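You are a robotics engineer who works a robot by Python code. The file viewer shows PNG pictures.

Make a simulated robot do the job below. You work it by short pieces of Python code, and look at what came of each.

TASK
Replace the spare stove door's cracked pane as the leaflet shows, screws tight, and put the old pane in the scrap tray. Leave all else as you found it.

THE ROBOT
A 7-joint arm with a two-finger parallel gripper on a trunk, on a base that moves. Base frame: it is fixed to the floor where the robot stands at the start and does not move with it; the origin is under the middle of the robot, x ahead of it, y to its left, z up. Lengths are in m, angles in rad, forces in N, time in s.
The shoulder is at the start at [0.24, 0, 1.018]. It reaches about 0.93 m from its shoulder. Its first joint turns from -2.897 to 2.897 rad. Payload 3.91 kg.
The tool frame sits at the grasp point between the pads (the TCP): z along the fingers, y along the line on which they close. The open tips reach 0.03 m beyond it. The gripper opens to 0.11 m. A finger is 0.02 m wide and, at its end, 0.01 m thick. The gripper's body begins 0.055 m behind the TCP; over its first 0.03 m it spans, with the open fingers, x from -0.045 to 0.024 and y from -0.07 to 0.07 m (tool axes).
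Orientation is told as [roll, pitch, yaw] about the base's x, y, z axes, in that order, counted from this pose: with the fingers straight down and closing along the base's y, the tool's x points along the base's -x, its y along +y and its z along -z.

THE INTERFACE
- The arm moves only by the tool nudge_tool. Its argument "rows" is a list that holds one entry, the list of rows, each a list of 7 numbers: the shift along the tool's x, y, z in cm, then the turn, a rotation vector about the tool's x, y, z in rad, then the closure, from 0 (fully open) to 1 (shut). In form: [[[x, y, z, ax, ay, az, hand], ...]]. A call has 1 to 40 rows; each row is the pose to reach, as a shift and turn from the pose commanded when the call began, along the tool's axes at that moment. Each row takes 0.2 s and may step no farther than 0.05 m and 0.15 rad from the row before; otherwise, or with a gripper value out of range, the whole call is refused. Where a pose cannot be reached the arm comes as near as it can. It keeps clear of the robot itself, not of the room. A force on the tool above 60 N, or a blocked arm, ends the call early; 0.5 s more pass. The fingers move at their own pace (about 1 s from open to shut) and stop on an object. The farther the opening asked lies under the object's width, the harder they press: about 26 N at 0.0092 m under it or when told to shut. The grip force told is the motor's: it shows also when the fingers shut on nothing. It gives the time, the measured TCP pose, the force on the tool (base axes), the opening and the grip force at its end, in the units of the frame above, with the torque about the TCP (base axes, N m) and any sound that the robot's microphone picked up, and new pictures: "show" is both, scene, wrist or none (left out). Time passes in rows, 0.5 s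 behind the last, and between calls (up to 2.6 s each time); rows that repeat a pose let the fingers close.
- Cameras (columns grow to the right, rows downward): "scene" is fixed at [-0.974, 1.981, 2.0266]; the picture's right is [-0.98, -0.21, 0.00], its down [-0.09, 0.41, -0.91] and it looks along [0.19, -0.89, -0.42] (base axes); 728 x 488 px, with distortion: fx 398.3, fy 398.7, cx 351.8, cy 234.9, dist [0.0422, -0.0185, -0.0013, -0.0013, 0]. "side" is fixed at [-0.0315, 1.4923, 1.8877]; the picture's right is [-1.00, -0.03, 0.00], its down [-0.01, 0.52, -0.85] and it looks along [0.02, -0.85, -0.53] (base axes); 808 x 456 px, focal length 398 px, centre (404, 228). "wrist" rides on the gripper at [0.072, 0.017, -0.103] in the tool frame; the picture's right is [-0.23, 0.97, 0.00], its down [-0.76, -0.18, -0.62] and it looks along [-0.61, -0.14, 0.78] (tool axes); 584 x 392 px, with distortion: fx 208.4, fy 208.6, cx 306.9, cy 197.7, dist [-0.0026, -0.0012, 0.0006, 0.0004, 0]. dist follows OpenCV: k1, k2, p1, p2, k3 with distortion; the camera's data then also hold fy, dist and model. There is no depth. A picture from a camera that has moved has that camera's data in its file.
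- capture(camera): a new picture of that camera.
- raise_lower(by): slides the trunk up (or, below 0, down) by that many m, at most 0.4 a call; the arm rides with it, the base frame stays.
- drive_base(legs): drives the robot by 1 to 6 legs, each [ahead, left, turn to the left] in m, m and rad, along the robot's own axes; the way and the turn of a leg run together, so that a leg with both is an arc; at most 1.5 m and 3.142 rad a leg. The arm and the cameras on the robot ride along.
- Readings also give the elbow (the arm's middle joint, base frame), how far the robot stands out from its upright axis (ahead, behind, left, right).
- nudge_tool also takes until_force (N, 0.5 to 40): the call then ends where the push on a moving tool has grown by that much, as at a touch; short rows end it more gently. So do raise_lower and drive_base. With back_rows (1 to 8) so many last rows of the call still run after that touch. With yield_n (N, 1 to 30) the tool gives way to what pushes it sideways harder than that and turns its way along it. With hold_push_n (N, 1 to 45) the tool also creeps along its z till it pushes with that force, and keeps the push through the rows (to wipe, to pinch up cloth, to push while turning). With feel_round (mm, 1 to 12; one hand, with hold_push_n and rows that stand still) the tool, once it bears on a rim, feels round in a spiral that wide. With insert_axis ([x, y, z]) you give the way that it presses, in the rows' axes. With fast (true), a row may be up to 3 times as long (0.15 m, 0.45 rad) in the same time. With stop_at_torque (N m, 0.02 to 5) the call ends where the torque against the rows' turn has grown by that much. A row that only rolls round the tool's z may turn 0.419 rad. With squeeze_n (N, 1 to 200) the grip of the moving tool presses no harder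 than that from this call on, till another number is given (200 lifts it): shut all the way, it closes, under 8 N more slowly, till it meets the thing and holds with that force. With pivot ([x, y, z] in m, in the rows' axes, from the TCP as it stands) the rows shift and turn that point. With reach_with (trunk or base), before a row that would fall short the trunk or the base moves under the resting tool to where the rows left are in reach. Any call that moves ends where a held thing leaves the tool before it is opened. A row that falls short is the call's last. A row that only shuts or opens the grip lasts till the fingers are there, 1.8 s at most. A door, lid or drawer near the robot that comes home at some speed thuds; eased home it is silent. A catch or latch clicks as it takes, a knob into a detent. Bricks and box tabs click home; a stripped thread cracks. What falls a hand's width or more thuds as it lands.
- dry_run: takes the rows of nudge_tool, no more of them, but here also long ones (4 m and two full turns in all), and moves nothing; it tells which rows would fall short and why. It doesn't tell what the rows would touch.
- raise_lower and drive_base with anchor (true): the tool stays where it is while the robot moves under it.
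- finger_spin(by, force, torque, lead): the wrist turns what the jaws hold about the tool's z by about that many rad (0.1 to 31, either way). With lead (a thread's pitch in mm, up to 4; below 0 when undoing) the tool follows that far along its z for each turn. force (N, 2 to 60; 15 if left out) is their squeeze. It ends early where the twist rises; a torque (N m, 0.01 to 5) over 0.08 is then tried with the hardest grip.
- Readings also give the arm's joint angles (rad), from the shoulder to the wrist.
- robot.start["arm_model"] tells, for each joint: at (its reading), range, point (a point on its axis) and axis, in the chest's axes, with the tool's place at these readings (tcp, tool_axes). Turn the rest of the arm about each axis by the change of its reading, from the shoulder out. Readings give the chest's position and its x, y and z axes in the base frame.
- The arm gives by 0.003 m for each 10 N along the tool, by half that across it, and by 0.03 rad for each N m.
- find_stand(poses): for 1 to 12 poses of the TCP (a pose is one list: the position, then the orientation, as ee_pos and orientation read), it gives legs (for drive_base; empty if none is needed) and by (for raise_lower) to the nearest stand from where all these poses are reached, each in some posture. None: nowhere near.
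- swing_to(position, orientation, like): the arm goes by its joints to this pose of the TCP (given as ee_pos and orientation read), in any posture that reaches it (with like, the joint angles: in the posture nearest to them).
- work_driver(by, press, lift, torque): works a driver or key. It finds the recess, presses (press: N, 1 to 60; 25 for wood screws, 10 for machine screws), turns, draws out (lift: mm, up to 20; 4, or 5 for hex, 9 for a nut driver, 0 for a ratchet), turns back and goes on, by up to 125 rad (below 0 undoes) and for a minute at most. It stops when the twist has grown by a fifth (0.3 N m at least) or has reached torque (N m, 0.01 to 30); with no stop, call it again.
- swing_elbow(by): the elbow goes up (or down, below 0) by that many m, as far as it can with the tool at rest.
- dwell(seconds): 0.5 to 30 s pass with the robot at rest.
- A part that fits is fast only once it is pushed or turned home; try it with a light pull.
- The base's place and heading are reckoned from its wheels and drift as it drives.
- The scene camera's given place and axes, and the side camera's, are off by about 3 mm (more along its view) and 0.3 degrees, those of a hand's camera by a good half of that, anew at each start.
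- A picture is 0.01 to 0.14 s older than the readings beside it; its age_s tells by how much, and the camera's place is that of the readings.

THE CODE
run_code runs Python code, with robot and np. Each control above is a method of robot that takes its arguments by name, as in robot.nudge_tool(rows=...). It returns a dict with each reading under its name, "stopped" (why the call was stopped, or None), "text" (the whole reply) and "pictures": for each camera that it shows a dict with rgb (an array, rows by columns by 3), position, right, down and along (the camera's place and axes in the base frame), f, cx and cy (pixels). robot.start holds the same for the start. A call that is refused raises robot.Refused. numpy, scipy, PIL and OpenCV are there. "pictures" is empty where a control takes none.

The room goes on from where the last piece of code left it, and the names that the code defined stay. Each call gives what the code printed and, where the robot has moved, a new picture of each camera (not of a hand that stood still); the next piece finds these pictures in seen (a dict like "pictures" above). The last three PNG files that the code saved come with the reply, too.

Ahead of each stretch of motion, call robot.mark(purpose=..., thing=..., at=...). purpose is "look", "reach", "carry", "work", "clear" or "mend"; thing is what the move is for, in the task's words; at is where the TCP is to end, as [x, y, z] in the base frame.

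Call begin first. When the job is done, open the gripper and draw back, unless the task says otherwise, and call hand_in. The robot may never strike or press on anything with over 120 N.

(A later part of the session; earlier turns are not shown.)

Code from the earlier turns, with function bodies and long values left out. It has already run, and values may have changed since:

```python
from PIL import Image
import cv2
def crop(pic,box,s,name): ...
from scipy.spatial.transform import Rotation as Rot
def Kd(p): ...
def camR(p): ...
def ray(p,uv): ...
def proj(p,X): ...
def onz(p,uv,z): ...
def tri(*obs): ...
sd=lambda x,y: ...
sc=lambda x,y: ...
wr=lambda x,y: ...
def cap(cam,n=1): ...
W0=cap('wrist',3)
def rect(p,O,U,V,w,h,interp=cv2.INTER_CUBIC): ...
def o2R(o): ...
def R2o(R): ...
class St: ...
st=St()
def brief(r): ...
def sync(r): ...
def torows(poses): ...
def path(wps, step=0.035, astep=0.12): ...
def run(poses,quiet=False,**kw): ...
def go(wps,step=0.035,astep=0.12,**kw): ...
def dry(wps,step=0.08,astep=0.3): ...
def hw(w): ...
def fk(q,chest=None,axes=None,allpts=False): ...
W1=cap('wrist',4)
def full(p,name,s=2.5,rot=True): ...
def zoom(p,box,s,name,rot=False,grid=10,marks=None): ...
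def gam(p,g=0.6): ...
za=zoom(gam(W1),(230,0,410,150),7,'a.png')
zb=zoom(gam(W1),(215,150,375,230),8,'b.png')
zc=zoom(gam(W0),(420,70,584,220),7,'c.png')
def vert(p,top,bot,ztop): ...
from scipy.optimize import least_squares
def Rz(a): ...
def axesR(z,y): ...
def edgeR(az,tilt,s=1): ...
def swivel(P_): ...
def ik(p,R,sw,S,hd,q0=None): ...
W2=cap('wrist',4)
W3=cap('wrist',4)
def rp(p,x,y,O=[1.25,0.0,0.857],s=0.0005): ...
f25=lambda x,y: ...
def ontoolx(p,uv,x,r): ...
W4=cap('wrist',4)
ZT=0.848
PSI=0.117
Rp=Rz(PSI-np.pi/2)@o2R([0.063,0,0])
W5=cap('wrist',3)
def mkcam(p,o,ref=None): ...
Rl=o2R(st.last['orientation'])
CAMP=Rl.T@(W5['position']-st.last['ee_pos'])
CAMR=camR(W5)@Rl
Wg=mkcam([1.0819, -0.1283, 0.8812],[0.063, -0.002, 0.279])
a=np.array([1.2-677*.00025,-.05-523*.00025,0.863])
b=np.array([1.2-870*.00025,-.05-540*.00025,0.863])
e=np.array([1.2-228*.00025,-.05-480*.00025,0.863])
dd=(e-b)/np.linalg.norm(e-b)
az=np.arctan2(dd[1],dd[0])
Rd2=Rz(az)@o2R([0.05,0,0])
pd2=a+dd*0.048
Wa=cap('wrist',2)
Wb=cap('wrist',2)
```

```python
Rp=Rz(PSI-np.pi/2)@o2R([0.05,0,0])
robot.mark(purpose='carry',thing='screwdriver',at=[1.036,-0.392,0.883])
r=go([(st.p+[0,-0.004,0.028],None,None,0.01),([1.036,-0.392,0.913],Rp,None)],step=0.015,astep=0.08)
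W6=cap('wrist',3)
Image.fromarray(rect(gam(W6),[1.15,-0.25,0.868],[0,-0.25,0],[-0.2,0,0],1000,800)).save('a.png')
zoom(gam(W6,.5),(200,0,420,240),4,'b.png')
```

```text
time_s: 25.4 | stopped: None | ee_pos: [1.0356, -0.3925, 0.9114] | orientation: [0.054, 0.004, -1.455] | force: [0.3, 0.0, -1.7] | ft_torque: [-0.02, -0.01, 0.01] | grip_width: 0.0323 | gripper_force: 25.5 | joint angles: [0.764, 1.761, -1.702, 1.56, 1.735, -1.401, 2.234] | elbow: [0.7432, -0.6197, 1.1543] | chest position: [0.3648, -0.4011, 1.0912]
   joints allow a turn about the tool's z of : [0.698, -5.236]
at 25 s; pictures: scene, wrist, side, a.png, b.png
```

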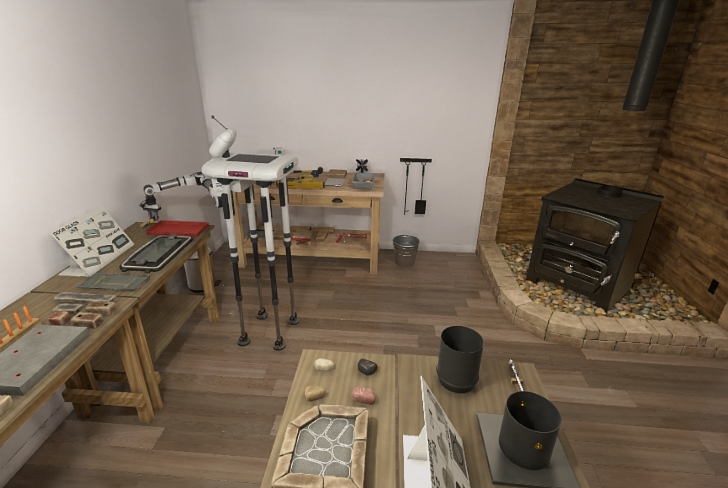

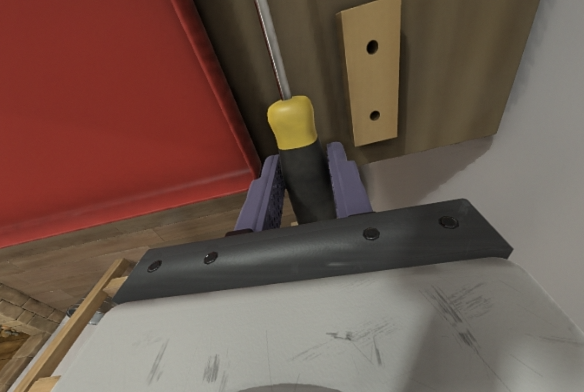

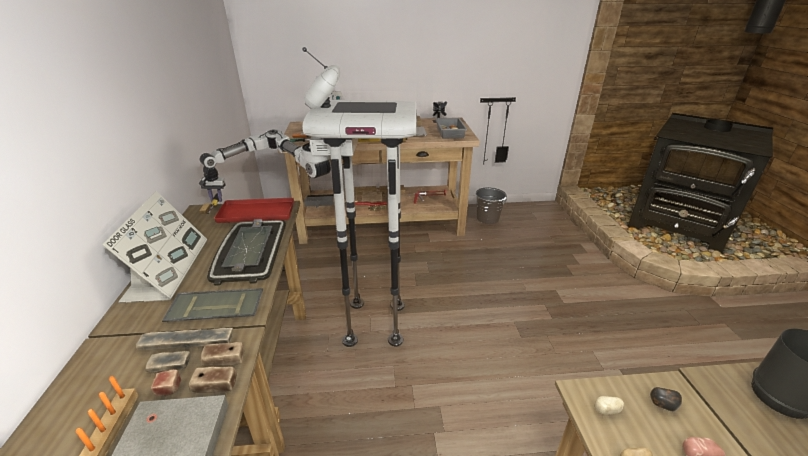

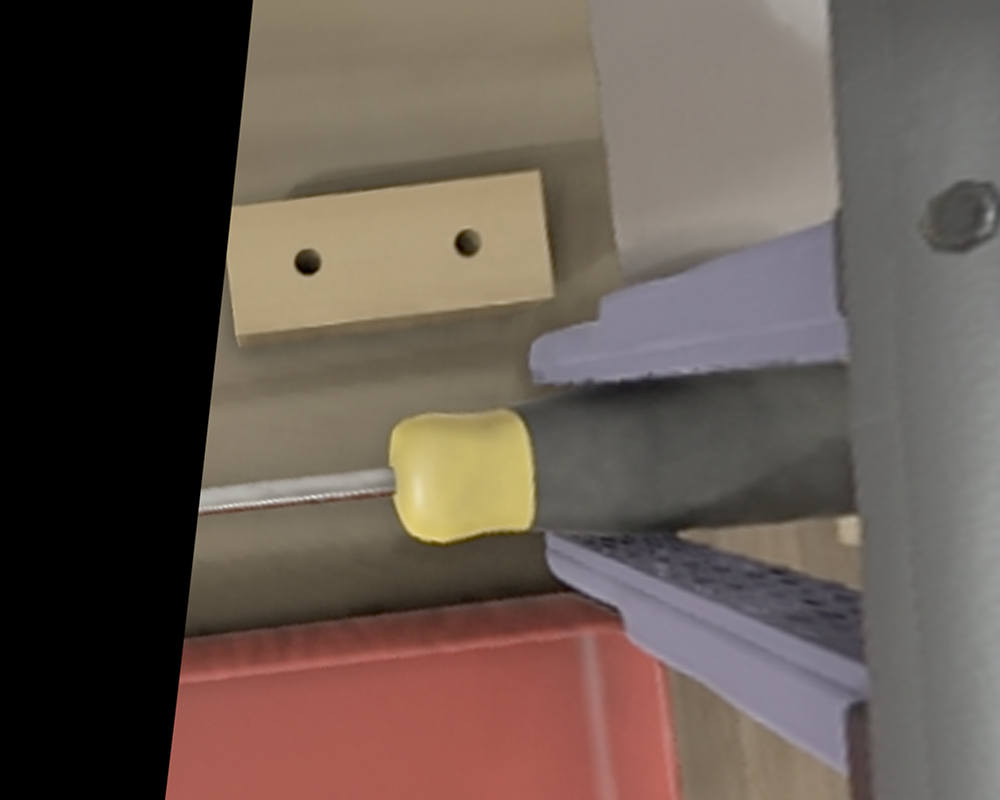

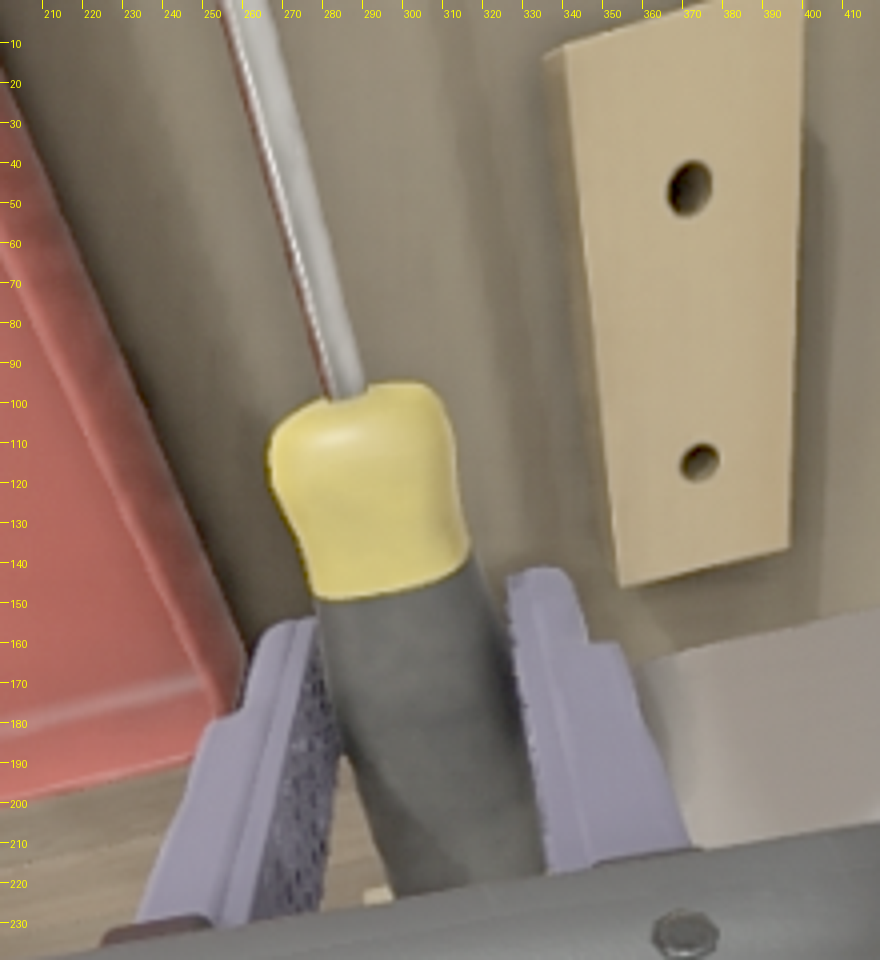

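```python
print('table end',onz(W6,(372,161.5),ZT),onz(W6,(419,151.5),ZT),onz(W6,(494,134),ZT))
PARK_TOP=(np.array([1.0385,-0.391,0.8822]),Rp)
r=go([(PARK_TOP[0]+[0,0,0.02],None,None,0.006),(PARK_TOP[0],None,None,0.007)],until_force=5)
robot.mark(purpose='clear',thing='screwdriver',at=[1.0385,-0.391,0.93])
r=go([(None,None,hw(0.043))],quiet=True)
r=go([(st.p+[0,0,0.045],None,None,0.02)])
W7=cap('wrist',3)
Image.fromarray(rect(gam(W7),[1.15,-0.25,0.863],[0,-0.25,0],[-0.2,0,0],1000,800)).save('a.png')
U=np.array([-np.sin(PSI),np.cos(PSI),0]); N=np.array([np.cos(PSI),np.sin(PSI),0]); Z=np.array([0,0,1.])
Rb=Rz(PSI+np.pi/2)@o2R([0,-np.pi/2,0])
pb=np.array([1.0395,-0.391,0.863])
dry([(pb-U*0.105,Rb,None)],step=0.03,astep=0.15)
```

```text
table end [ 1.0971 -0.4152  0.848 ] [ 1.1391 -0.411   0.848 ] [ 1.2024 -0.4031  0.848 ]
time_s: 26.9 | stopped: None | ee_pos: [1.0372, -0.3903, 0.8825] | orientation: [0.053, 0.004, -1.455] | force: [-0.1, 0.1, -0.3] | ft_torque: [0.0, -0.02, -0.01] | grip_width: 0.0323 | gripper_force: 26.0 | joint angles: [0.752, 1.714, -1.73, 1.552, 1.689, -1.372, 2.238] | elbow: [0.7493, -0.6174, 1.1373] | chest position: [0.3646, -0.4012, 1.0913]
   joints allow a turn about the tool's z of : [0.698, -5.236]
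time_s: 28.7 | stopped: None | ee_pos: [1.0363, -0.3904, 0.928] | orientation: [0.053, -0.004, -1.455] | force: [0.9, 0.3, 0.1] | ft_torque: [0.01, 0.02, 0.01] | grip_width: 0.0432 | gripper_force: 0.1 | joint angles: [0.757, 1.78, -1.682, 1.548, 1.747, -1.426, 2.229] | elbow: [0.7463, -0.617, 1.1615] | chest position: [0.3645, -0.4012, 1.0912]
   joints allow a turn about the tool's z of : [0.873, -5.236]
every row is in reach
at 29 s; pictures: scene, wrist, side, a.png
```

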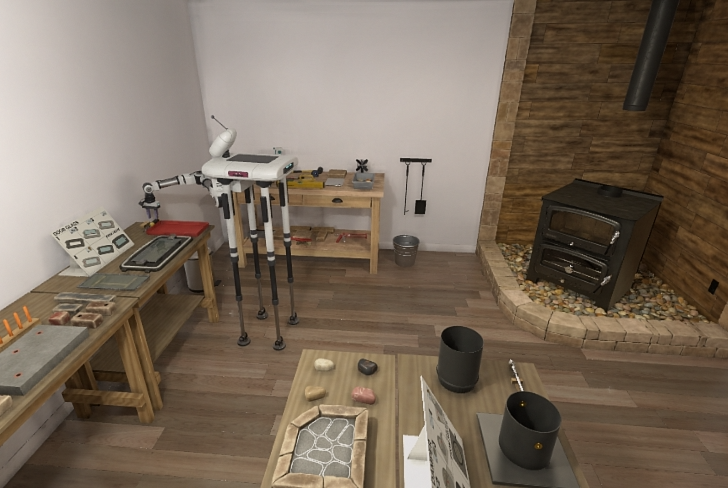

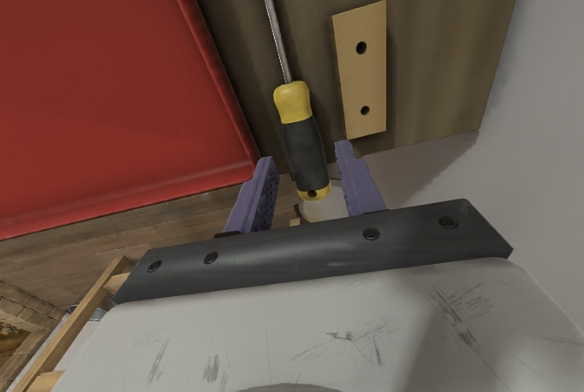

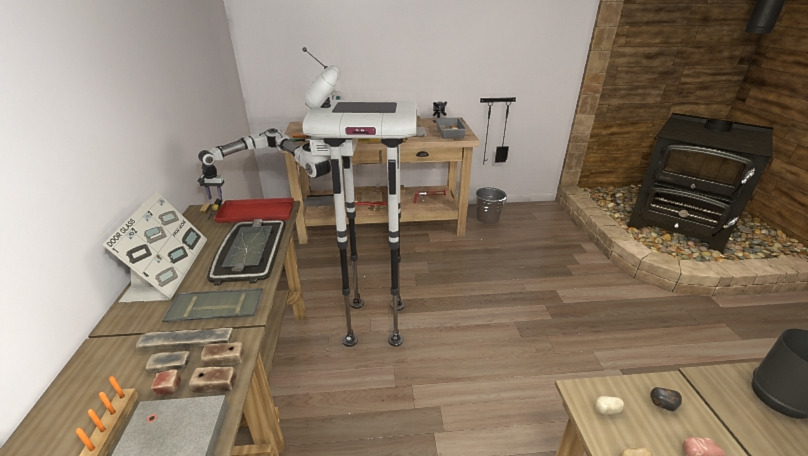

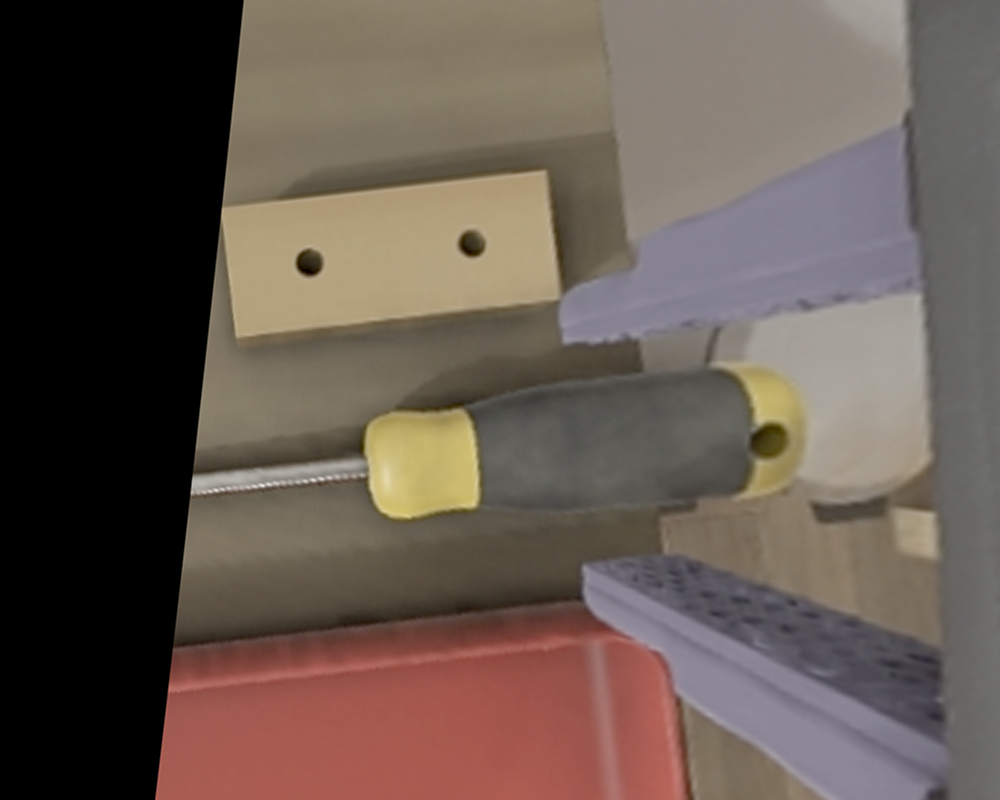

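```python
Rb=axesR(U,N)
def mid(Ra,Rb_,t): return Ra@Rot.from_rotvec(Rot.from_matrix(Ra.T@Rb_).as_rotvec()*t).as_matrix()
pb=np.array([1.0375,-0.391,0.863])
w=[(pb-U*0.07+Z*0.05,mid(st.R,Rb,.5),None),(pb-U*0.098,Rb,None)]
r=dry(w,step=0.03,astep=0.15)
if 'every row is in reach' in r['text']:
    robot.mark(purpose='reach',thing='screwdriver',at=list(pb-U*0.015))
    r=go(w,step=0.03,astep=0.12)
    W8=cap('wrist',3)
    zoom(gam(W8,.6),(180,20,440,240),4,'a.png',marks=proj(W8,[st.p+U*s for s in(0.043,0.1,0.147,0.247)]))
```

```text
every row is in reach
time_s: 32.0 | stopped: None | ee_pos: [1.0486, -0.4868, 0.864] | orientation: [0.77, 1.564, -0.687] | force: [-0.3, 0.9, -0.6] | ft_torque: [0.01, 0.01, 0.01] | grip_width: 0.0432 | gripper_force: 0.0 | joint angles: [0.726, 1.127, -1.196, 0.564, 2.534, -1.871, 1.37] | elbow: [0.732, -0.5937, 0.9506] | chest position: [0.3645, -0.4013, 1.0913]
   joints allow a turn about the tool's z of : [1.571, -4.363]
at 32 s; pictures: scene, wrist, side, a.png
```

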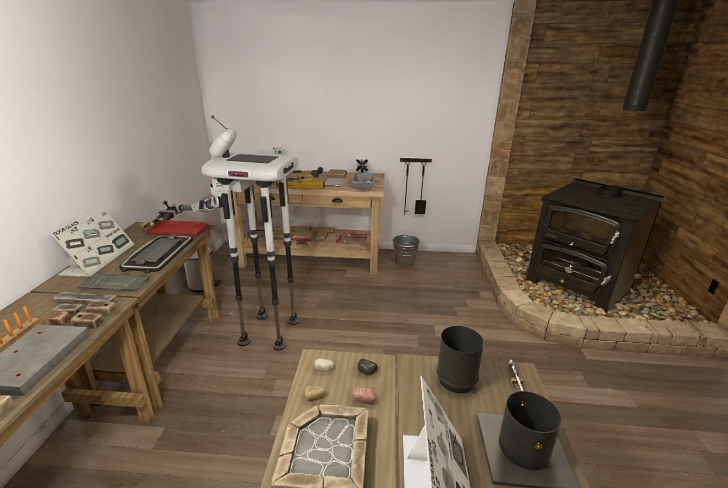

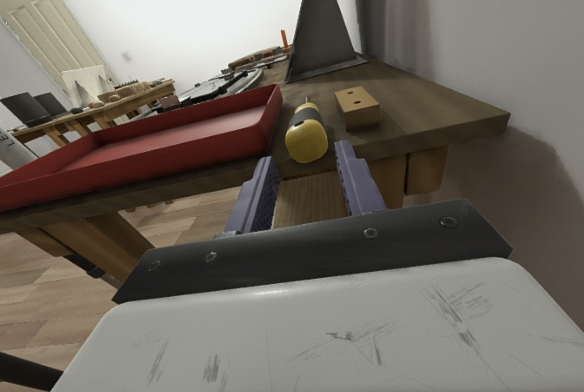

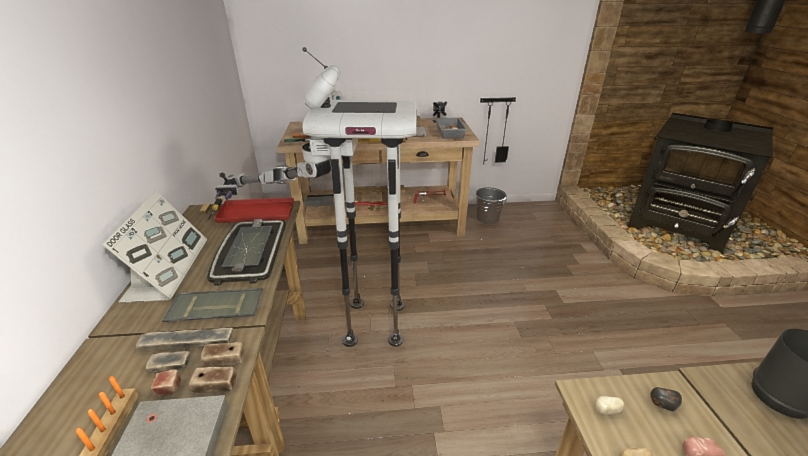

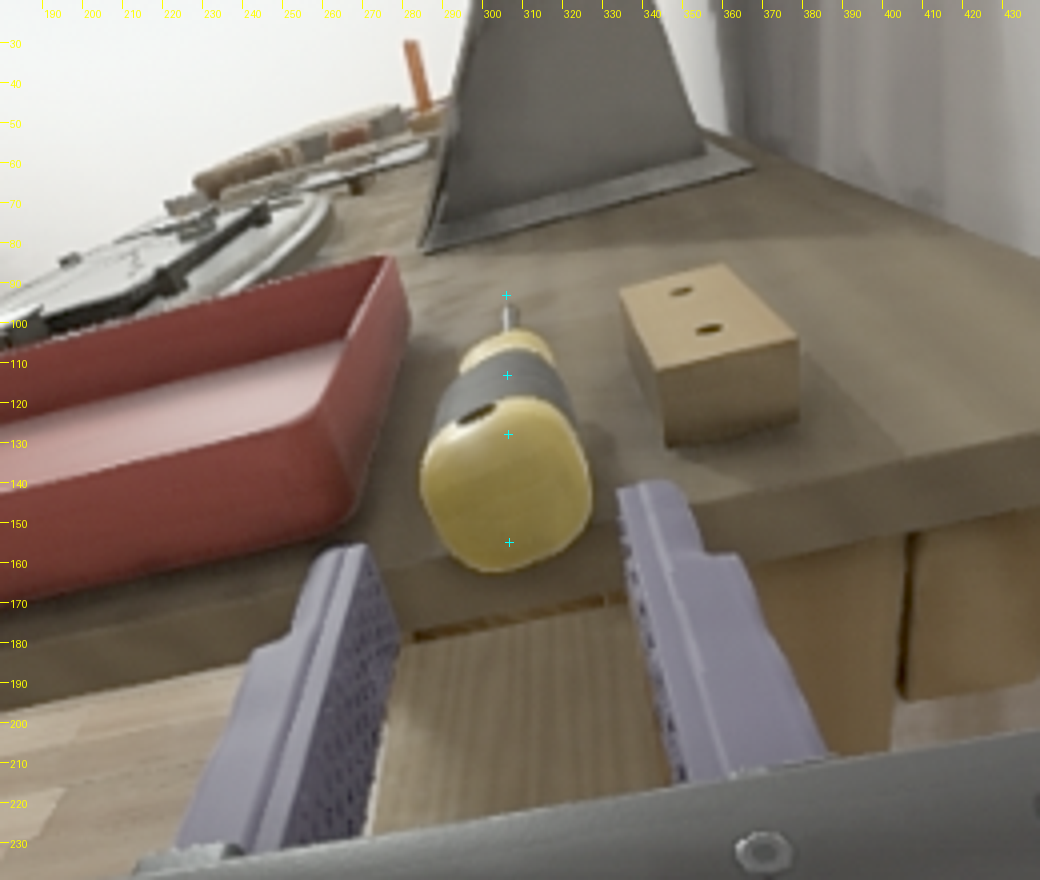

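```python
Rl=o2R(st.last['orientation']); print(Rl.T@(W8['position']-st.last['ee_pos']),camR(W8)@Rl)
print(st.R.T@(W8['position']-st.p),camR(W8)@st.R)
def darkblob(p,X,rad=0.0065,chan=0,show=None):
    # centre of a dark spot near X on the level plane through X -> pixel
    X=np.array(X,float)
    for it in range(3):
        n=64; im=rect(p,X+[rad,rad,0],[0,-2*rad,0],[-2*rad,0,0],n,n,cv2.INTER_LINEAR)[...,chan].astype(float)
        yy,xx=np.mgrid[:n,:n]; rr=np.hypot(xx-n/2+.5,yy-n/2+.5)
        bg=np.median(im[rr>n*.42]); lo=np.percentile(im[rr<n*.2],80) if it else im.min()
        wgt=np.clip((bg-im)/(bg-lo+1e-6),0,1); wgt=(wgt>0.5)*(rr<n*.5)*1.
        cx=(wgt*xx).sum()/wgt.sum(); cy=(wgt*yy).sum()/wgt.sum()
        X=X+[rad-(cy+.5)*2*rad/n,rad-(cx+.5)*2*rad/n,0]
    return tuple(proj(p,X)[0]),X
H=[np.array([1.0835,-0.3285,0.867]),np.array([1.088,-0.3683,0.867])]
OBS=[]
for nm in ['W2','W3','W4','W5','Wa','Wb','W6','W7']:
    p=globals()[nm]
    for j in(0,1):
        uv=proj(p,H[j])[0]
        if 15<uv[0]<570:
            uv,X=darkblob(p,H[j],0.008); OBS.append((nm,'h%d'%j,uv)); print(nm,j,np.round(uv,1),X)
z8=lambda x,y:(180+x/4-.5,20+y/4-.5)
OBS+=[('W8','h0',z8(682,291)),('W8','h1',z8(708.5,328.5))]
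for j in(0,1): print(tri(*[(globals()[n],uv) for n,k,uv in OBS if k=='h%d'%j]))
S2=cap('side',6)
zoom(gam(W8,.6),(270,80,345,170),12,'a.png'); zoom(gam(S2,.7),(180,180,250,240),14,'b.png'); zoom(gam(W8,.7),(150,45,290,125),9,'c.png')
```

```text
[ 0.0714  0.0168 -0.1048] [[-0.2286  0.9735 -0.0017]
 [-0.7625 -0.18   -0.6215]
 [-0.6053 -0.1407  0.7835]]
[ 0.073   0.016  -0.1029] [[-0.224   0.9746 -0.0059]
 [-0.7603 -0.1784 -0.6246]
 [-0.6098 -0.1354  0.7809]]
W2 0 [453.4  88.3] [ 1.0853 -0.3325  0.867 ]
W2 1 [425.5  93.1] [ 1.09   -0.3723  0.867 ]
W3 0 [179.1 154.9] [ 1.0826 -0.3304  0.867 ]
W3 1 [140.5 160.5] [ 1.0873 -0.3703  0.867 ]
W4 0 [ 21.1 151.5] [ 1.0817 -0.3311  0.867 ]
W5 0 [184. 204.] [ 1.0821 -0.3305  0.867 ]
W5 1 [154.3 219.7] [ 1.0871 -0.3704  0.867 ]
Wa 0 [ 94.1 211.7] [ 1.0835 -0.3332  0.867 ]
Wa 1 [ 48.9 223.8] [ 1.0882 -0.3736  0.867 ]
Wb 0 [ 96.9 208.5] [ 1.0833 -0.3315  0.867 ]
Wb 1 [ 52.5 220.5] [ 1.088  -0.3713  0.867 ]
W6 0 [371.8  46.8] [ 1.0846 -0.327   0.867 ]
W6 1 [374.3 115.1] [ 1.0894 -0.3671  0.867 ]
W7 0 [360.8  47.5] [ 1.0832 -0.3271  0.867 ]
W7 1 [364.5 110. ] [ 1.0878 -0.3667  0.867 ]
(array([ 1.0825, -0.329 ,  0.8692]), [0.00489799844930699, 0.0010521102787808857, 0.0016500937884058112, 0.0013441846228487101, 0.001073549067256968, 0.0005004750494268009, 0.002638353608796875, 0.0021153052805781467, 0.0031840134142766675])
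(array([ 1.0875, -0.3686,  0.869 ]), [0.004816646624802118, 0.001191411595539238, 0.0013032963468898862, 0.0013157147601907241, 0.0006846600736272607, 0.002525122877828416, 0.0024763607644402025, 0.0032481732656057002])
at 32 s; pictures: a.png, b.png, c.png
```

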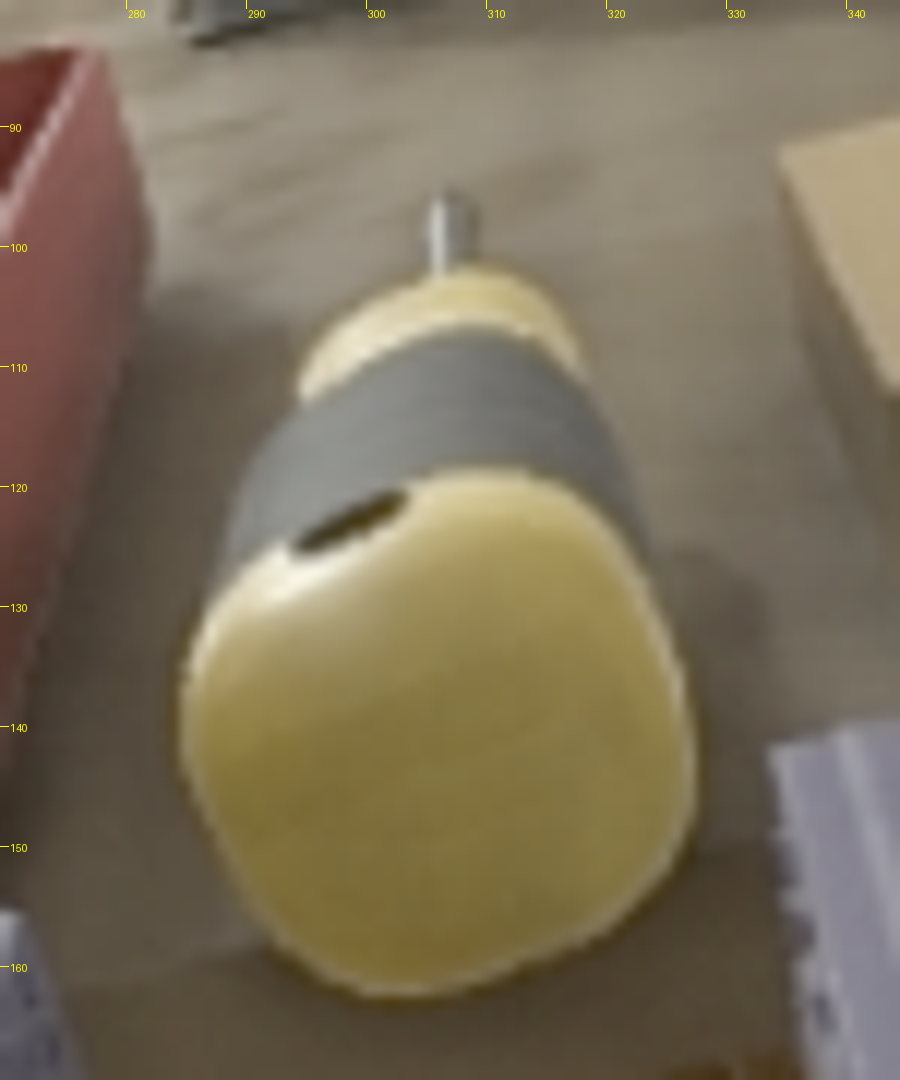

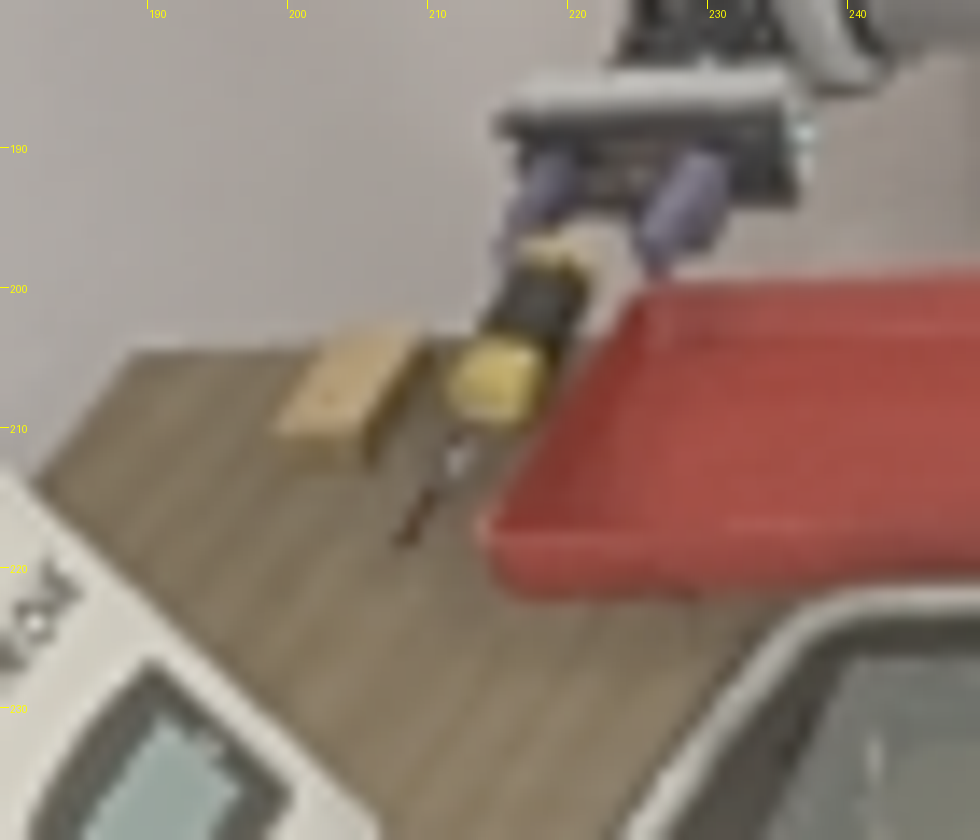

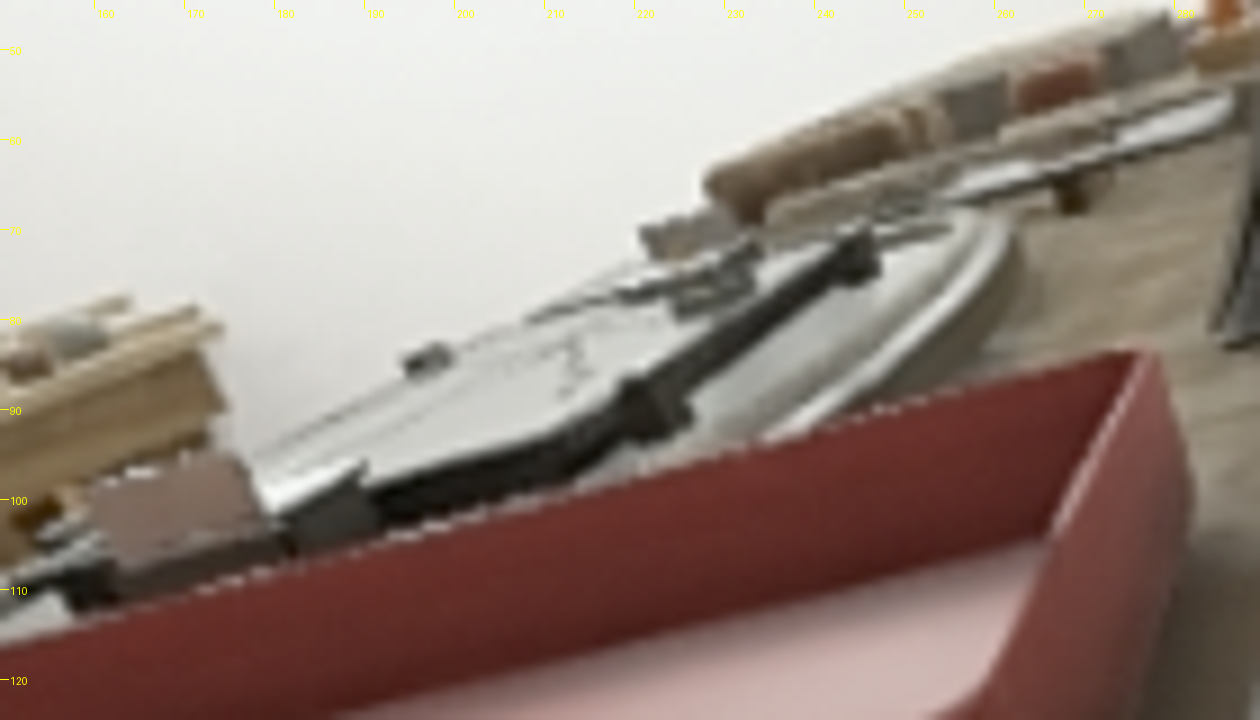

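```python
CAMP=np.array([0.072,0.017,-0.103])
CAMR=Rot.from_matrix(np.array([[-0.2278,0.9737,0],[-0.7612,-0.1781,-0.6235],[-0.6071,-0.1420,0.7818]])).as_matrix()
def toolof(p):
    R=camR(p).T@CAMR; return np.array(p['position'])-R@CAMP,R
def fix(p,m=None,e=None):
    m=MNT if m is None else m
    t,R=toolof(p.get('raw',p))
    if e is not None: t=t+e[:3]; R=Rot.from_rotvec(e[3:]).as_matrix()@R
    q=dict(p); q['raw']=p.get('raw',p); q['position']=t+R@(CAMP+m[:3]); Rc=R@Rot.from_rotvec(m[3:6]).as_matrix()@CAMR.T
    q['right'],q['down'],q['along']=Rc.T; q['t']=t; q['R']=R; return q
def toolcam(p,m=None):
    m=MNT if m is None else m
    q=dict(p); q['position']=CAMP+m[:3]; q['right'],q['down'],q['along']=(Rot.from_rotvec(m[3:6]).as_matrix()@CAMR.T).T; return q
O5=[1.15,-0.25,0.868];O7=[1.15,-0.25,0.863]
OBS2=OBS+[('W2','NR',rp(W2,773,330)),('W2','FR',rp(W2,767,265)),('W2','NL',rp(W2,607,349)),('W3','NR',rp(W3,798,342)),('W3','FR',rp(W3,792,277)),('W3','NL',rp(W3,632,363)),
('W5','NR',rp(W5,563,308,O5,.00025)),('W5','FR',rp(W5,548,181,O5,.00025)),('W5','NL',rp(W5,247,346,O5,.00025)),('W6','NR',rp(W6,554,297,O5,.00025)),('W6','FR',rp(W6,540,170,O5,.00025)),('W6','NL',rp(W6,236,334,O5,.00025)),
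('W7','NR',rp(W7,560,299,O7,.00025)),('W7','FR',rp(W7,546,170,O7,.00025)),('W7','NL',rp(W7,237,337,O7,.00025)),('W8','NR',z8(658,371)),('W8','FR',z8(798,336)),('W8','NL',z8(619,291)),
('W2','TC',rp(W2,831,118)),('W3','TC',rp(W3,797,116)),('W6','TC',(495,133.5)),('W7','TC',(478.5,128.5)),('W8','TC',(510,112.5))]
zoom(gam(W2,.6),(205,115,425,205),6,'a.png'); zoom(gam(W8,.6),(235,130,365,200),10,'b.png')
views=sorted({o[0] for o in OBS2}); names=sorted({o[1] for o in OBS2})
X0=[tri(*[(globals()[n],uv) for n,k,uv in OBS2 if k==kk])[0] for kk in names]
def resid(x):
    m=x[:6]; X=x[6:6+3*len(names)].reshape(-1,3); E=x[6+3*len(names):].reshape(-1,6)
    cams={v:fix(globals()[v],m,E[i]) for i,v in enumerate(views)}
    r=[(proj(cams[n],X[names.index(k)])[0]-uv)/(0.3 if k[0]=='h' else 0.7) for n,k,uv in OBS2]
    return np.r_[np.concatenate(r),m[:3]/0.002,m[3:]/0.004,(E[:,:3]/0.0006).ravel(),(E[:,3:]/0.002).ravel()]
s=least_squares(resid,np.r_[np.zeros(6),np.ravel(X0),np.zeros(6*len(views))],x_scale=0.001)
MNT=s.x[:6].copy(); print(MNT,2*s.cost,len(OBS2)*2); print(np.sqrt(np.diag(np.linalg.inv(s.jac.T@s.jac)))[:9])
for k,X in zip(names,s.x[6:6+3*len(names)].reshape(-1,3)): print(k,X)
for w in(0.11,0.0432):
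    print(w,proj(toolcam(W8),[[0.01,-w/2,.03],[-0.01,-w/2,.03],[0.01,w/2,.03],[-0.01,w/2,.03]]))
```

```text
[-0.0022  0.001  -0.0022 -0.0015 -0.0007 -0.0037] 22.69143579887494 80
[0.0007 0.0007 0.0007 0.0021 0.0029 0.0022 0.0007 0.0007 0.0007]
FR [ 1.1084 -0.387   0.8694]
NL [ 1.0671 -0.3113  0.8693]
NR [ 1.0769 -0.3907  0.8691]
TC [ 1.2048 -0.405   0.8492]
h0 [ 1.0851 -0.3291  0.8697]
h1 [ 1.09   -0.3689  0.8696]
0.11 [[227.5975 162.2539]
 [239.1177 184.1763]
 [381.7657 128.8054]
 [381.9423 155.693 ]]
0.0432 [[271.013  152.7999]
 [279.5805 176.0853]
 [331.4367 139.687 ]
 [335.5745 164.9166]]
at 32 s; pictures: a.png, b.png
```

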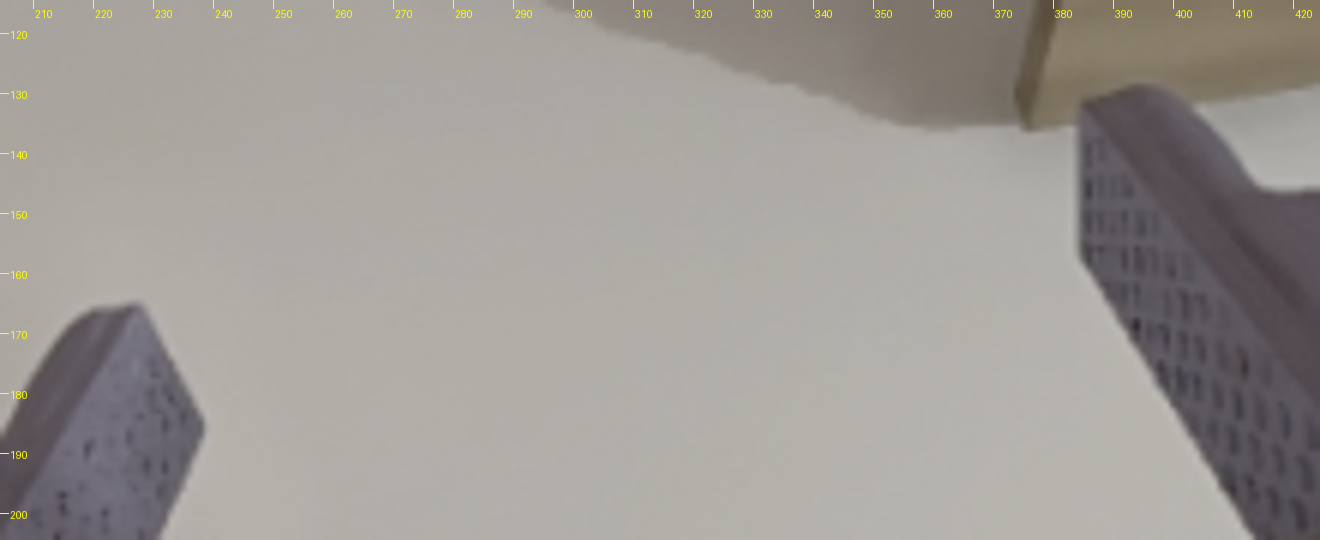

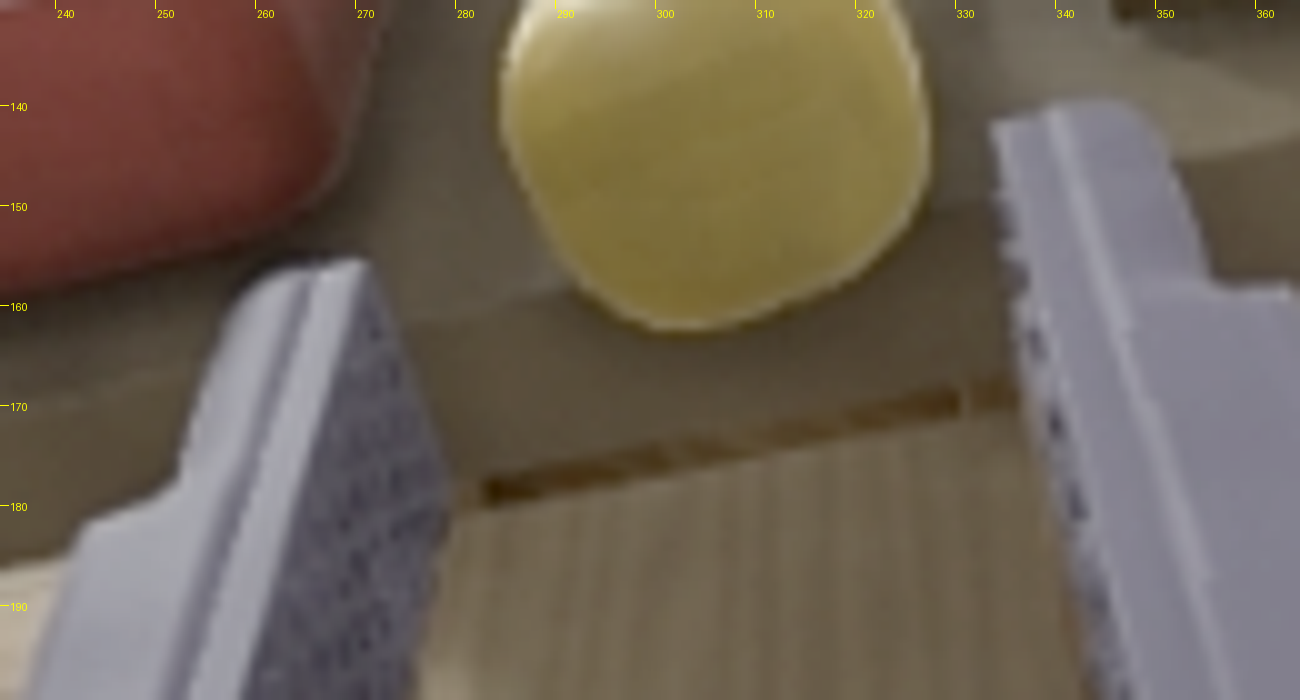

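```python
ZT=0.8492; HOLES=[np.array([1.0851,-0.3291,0.8696]),np.array([1.09,-0.3689,0.8696])]
def wcap(n=3): return fix(cap('wrist',n))
F7,F8=fix(W7),fix(W8)
def onplane(p,uv,X,n):
    o,v=ray(p,uv); return o+v*np.dot(np.array(X)-o,n)/np.dot(v,n)
nk=onz(F7,rp(W7,369,466,O7,.00025),0.864); sh=onz(F7,rp(W7,195,485,O7,.00025),0.863); re=onz(F7,rp(W7,750,430,O7,.00025),0.866); print(nk,sh,re,onz(F7,rp(W7,805,424,O7,.00025),0.874))
print('tool',F8['t'],F8['R'][:,2])
print('rear',onplane(F8,(306,140.5),re,U),'tip',onplane(F8,(306.9,97.5),nk+U*0.088,U),'top of collar',onplane(F8,(304,104),nk-U*0.008,U),'top rear',onplane(F8,(298.7,121.5),re,U))
print('home neck',tri((fix(W3),(359.6,94.6)),(fix(W4),(286.5,72))))
F1=fix(W1); print(onz(F1,zb(680,128),0.864),onz(F1,zb(797,352),0.864))
```

```text
[ 1.035  -0.3446  0.864 ] [ 1.03   -0.3007  0.863 ] [ 1.0444 -0.4392  0.866 ] [ 1.0457 -0.4464  0.874 ]
tool [ 1.0487 -0.4884  0.8637] [-0.1114  0.9938 -0.0027]
rear [ 1.0459 -0.439   0.8688] tip [ 1.0241 -0.2573  0.8574] top of collar [ 1.0349 -0.3527  0.8734] top rear [ 1.044  -0.4392  0.8843]
home neck (array([ 1.0281, -0.1393,  0.8627]), [0.00015166224403400646, 0.0001516622440339468])
[ 0.9152 -0.1673  0.864 ] [ 1.0188 -0.1418  0.864 ]
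at 32 s; pictures: none, as the robot has not moved
```

```python
ax=U*np.cos(0.062)-Z*np.sin(0.062); Rb=axesR(ax,N)
pb=np.array([1.0455,-0.439,0.8688])+ax*0.031
PARK_B=(pb.copy(),Rb.copy())
r=go([(pb-ax*0.07,Rb,None,0.006),(pb,None,None,0.015)],until_force=6)
if not r['stopped']:
    r=go([(None,None,1.0)])
W9=wcap(); zoom(gam(W9,.6),(180,20,440,240),4,'a.png',marks=proj(toolcam(W9),[[0,0,s] for s in(-0.04,0.065,0.165)]))
```

```text
time_s: 35.9 | stopped: None | ee_pos: [1.0416, -0.4074, 0.8658] | orientation: [0.039, 1.505, -1.416] | force: [0.2, 0.2, 0.4] | ft_torque: [-0.01, 0.03, 0.0] | grip_width: 0.0432 | gripper_force: 0.1 | joint angles: [0.815, 1.038, -1.225, 0.96, 2.45, -1.614, 1.513] | elbow: [0.7058, -0.6068, 0.9197] | chest position: [0.3647, -0.4012, 1.0915]
   joints allow a turn about the tool's z of : [1.571, -4.712]
time_s: 37.0 | stopped: None | ee_pos: [1.0412, -0.4075, 0.8658] | orientation: [0.039, 1.505, -1.416] | force: [-0.8, 0.2, -0.1] | ft_torque: [0.0, 0.0, 0.01] | grip_width: 0.0329 | gripper_force: 26.5 | joint angles: [0.815, 1.038, -1.225, 0.962, 2.45, -1.614, 1.513] | elbow: [0.7053, -0.6079, 0.9186] | chest position: [0.3646, -0.4012, 1.0915]
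   mean force : [0.01, 0.12, 0.04]
   joints allow a turn about the tool's z of : [1.571, -4.712]
at 37 s; pictures: scene, wrist, side, a.png
```

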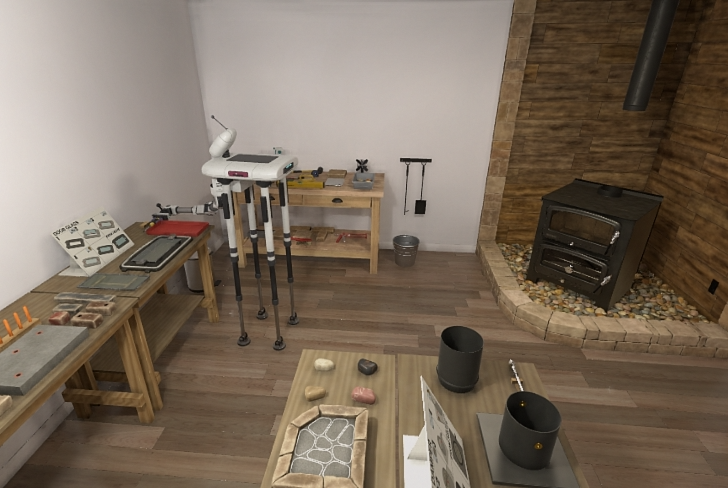

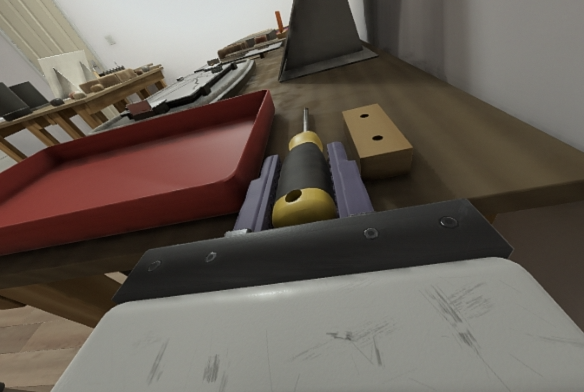

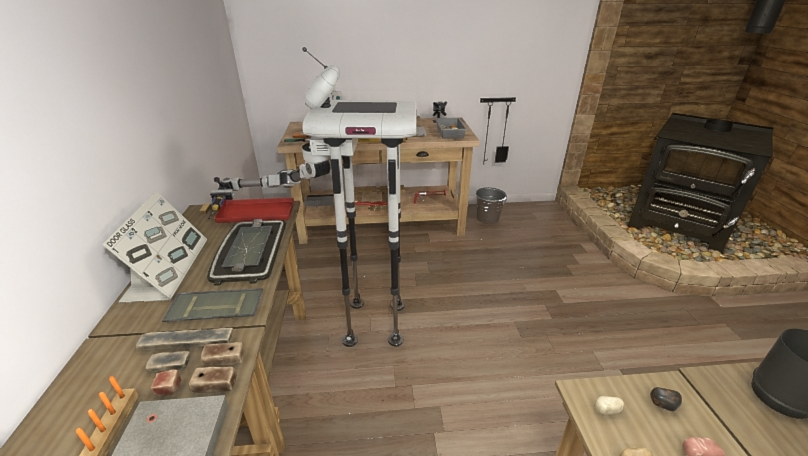

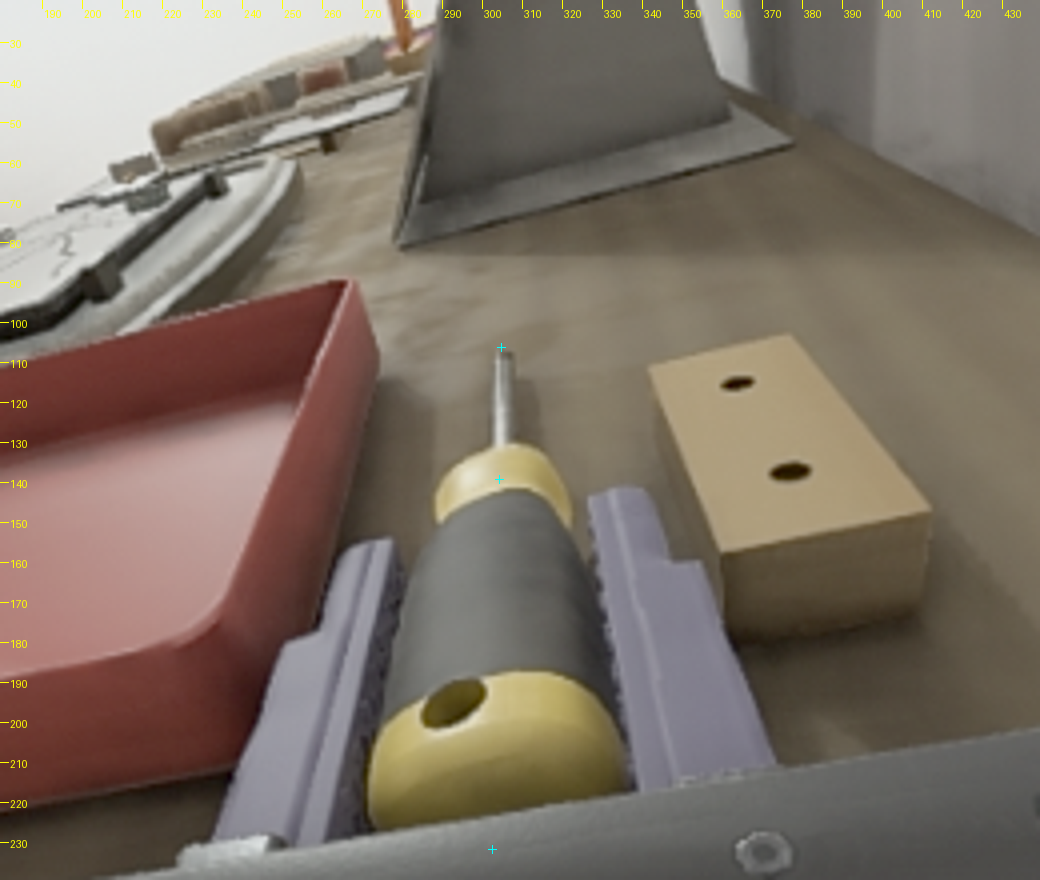

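```python
F0=fix(W0)
print(tri((F1,za(812,15)),(F0,zc(430,725))),tri((F1,za(800,438)),(F0,zc(408,843))),tri((F1,za(1072,650)),(F0,zc(541,900))))
sR=onz(F1,za(480,325),0.885); print(sR)
LT=0.168
Rv=o2R([0,0,0.7])
w=[(st.p+Z*0.035,None,None,0.012),(sR+Z*(LT+0.035),Rv,None)]
ps=path(w,0.025,0.1)
print(np.array([p+R[:,2]*LT for p,R,h in ps])[::3])
r=robot.dry_run(rows=[torows(ps)]); print(r['text'])
if 'every row is in reach' in r['text']:
    robot.mark(purpose='carry',thing='screwdriver',at=list(ps[-1][0]))
    r=run(ps)
    W10=wcap(); zoom(gam(W10,.7),(255,60,355,160),10,'a.png',marks=np.r_[proj(toolcam(W9),[[0,0,LT]]),proj(W10,sR)]); full(gam(W10,.8),'b.png',rot=False)
```

```text
(array([ 0.7128, -0.1342,  0.8829]), [0.000348376002693237, 0.0003483760026930501]) (array([ 0.7499, -0.1295,  0.883 ]), [6.820130341841833e-05, 6.820130341827895e-05]) (array([ 0.7803, -0.0884,  0.8817]), [0.0003989622080498498, 0.0003989622080497842])
[ 0.7351 -0.1642  0.885 ]
[[ 1.0223 -0.2417  0.8681]
 [ 0.9999 -0.234   0.8929]
 [ 0.9364 -0.2155  0.8941]
 [ 0.8804 -0.2034  0.8918]
 [ 0.8333 -0.1963  0.8881]
 [ 0.7962 -0.1923  0.8852]
 [ 0.769  -0.1892  0.8853]
 [ 0.7509 -0.1849  0.8902]
 [ 0.7404 -0.1771  0.9015]
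 [ 0.7351 -0.1642  0.92  ]]
every row is in reach
time_s: 43.0 | stopped: None | ee_pos: [0.7323, -0.1626, 1.0867] | orientation: [-0.003, -0.001, 0.701] | force: [-0.2, 0.2, -1.1] | ft_torque: [-0.02, 0.01, 0.0] | grip_width: 0.0329 | gripper_force: 25.6 | joint angles: [0.422, 1.855, -1.14, 2.129, 2.047, -1.765, 1.119] | elbow: [0.7904, -0.5111, 1.2088] | chest position: [0.3629, -0.4006, 1.0911]
   joints allow a turn about the tool's z of : [1.92, -4.189]
at 43 s; pictures: scene, wrist, side, a.png, b.png
```

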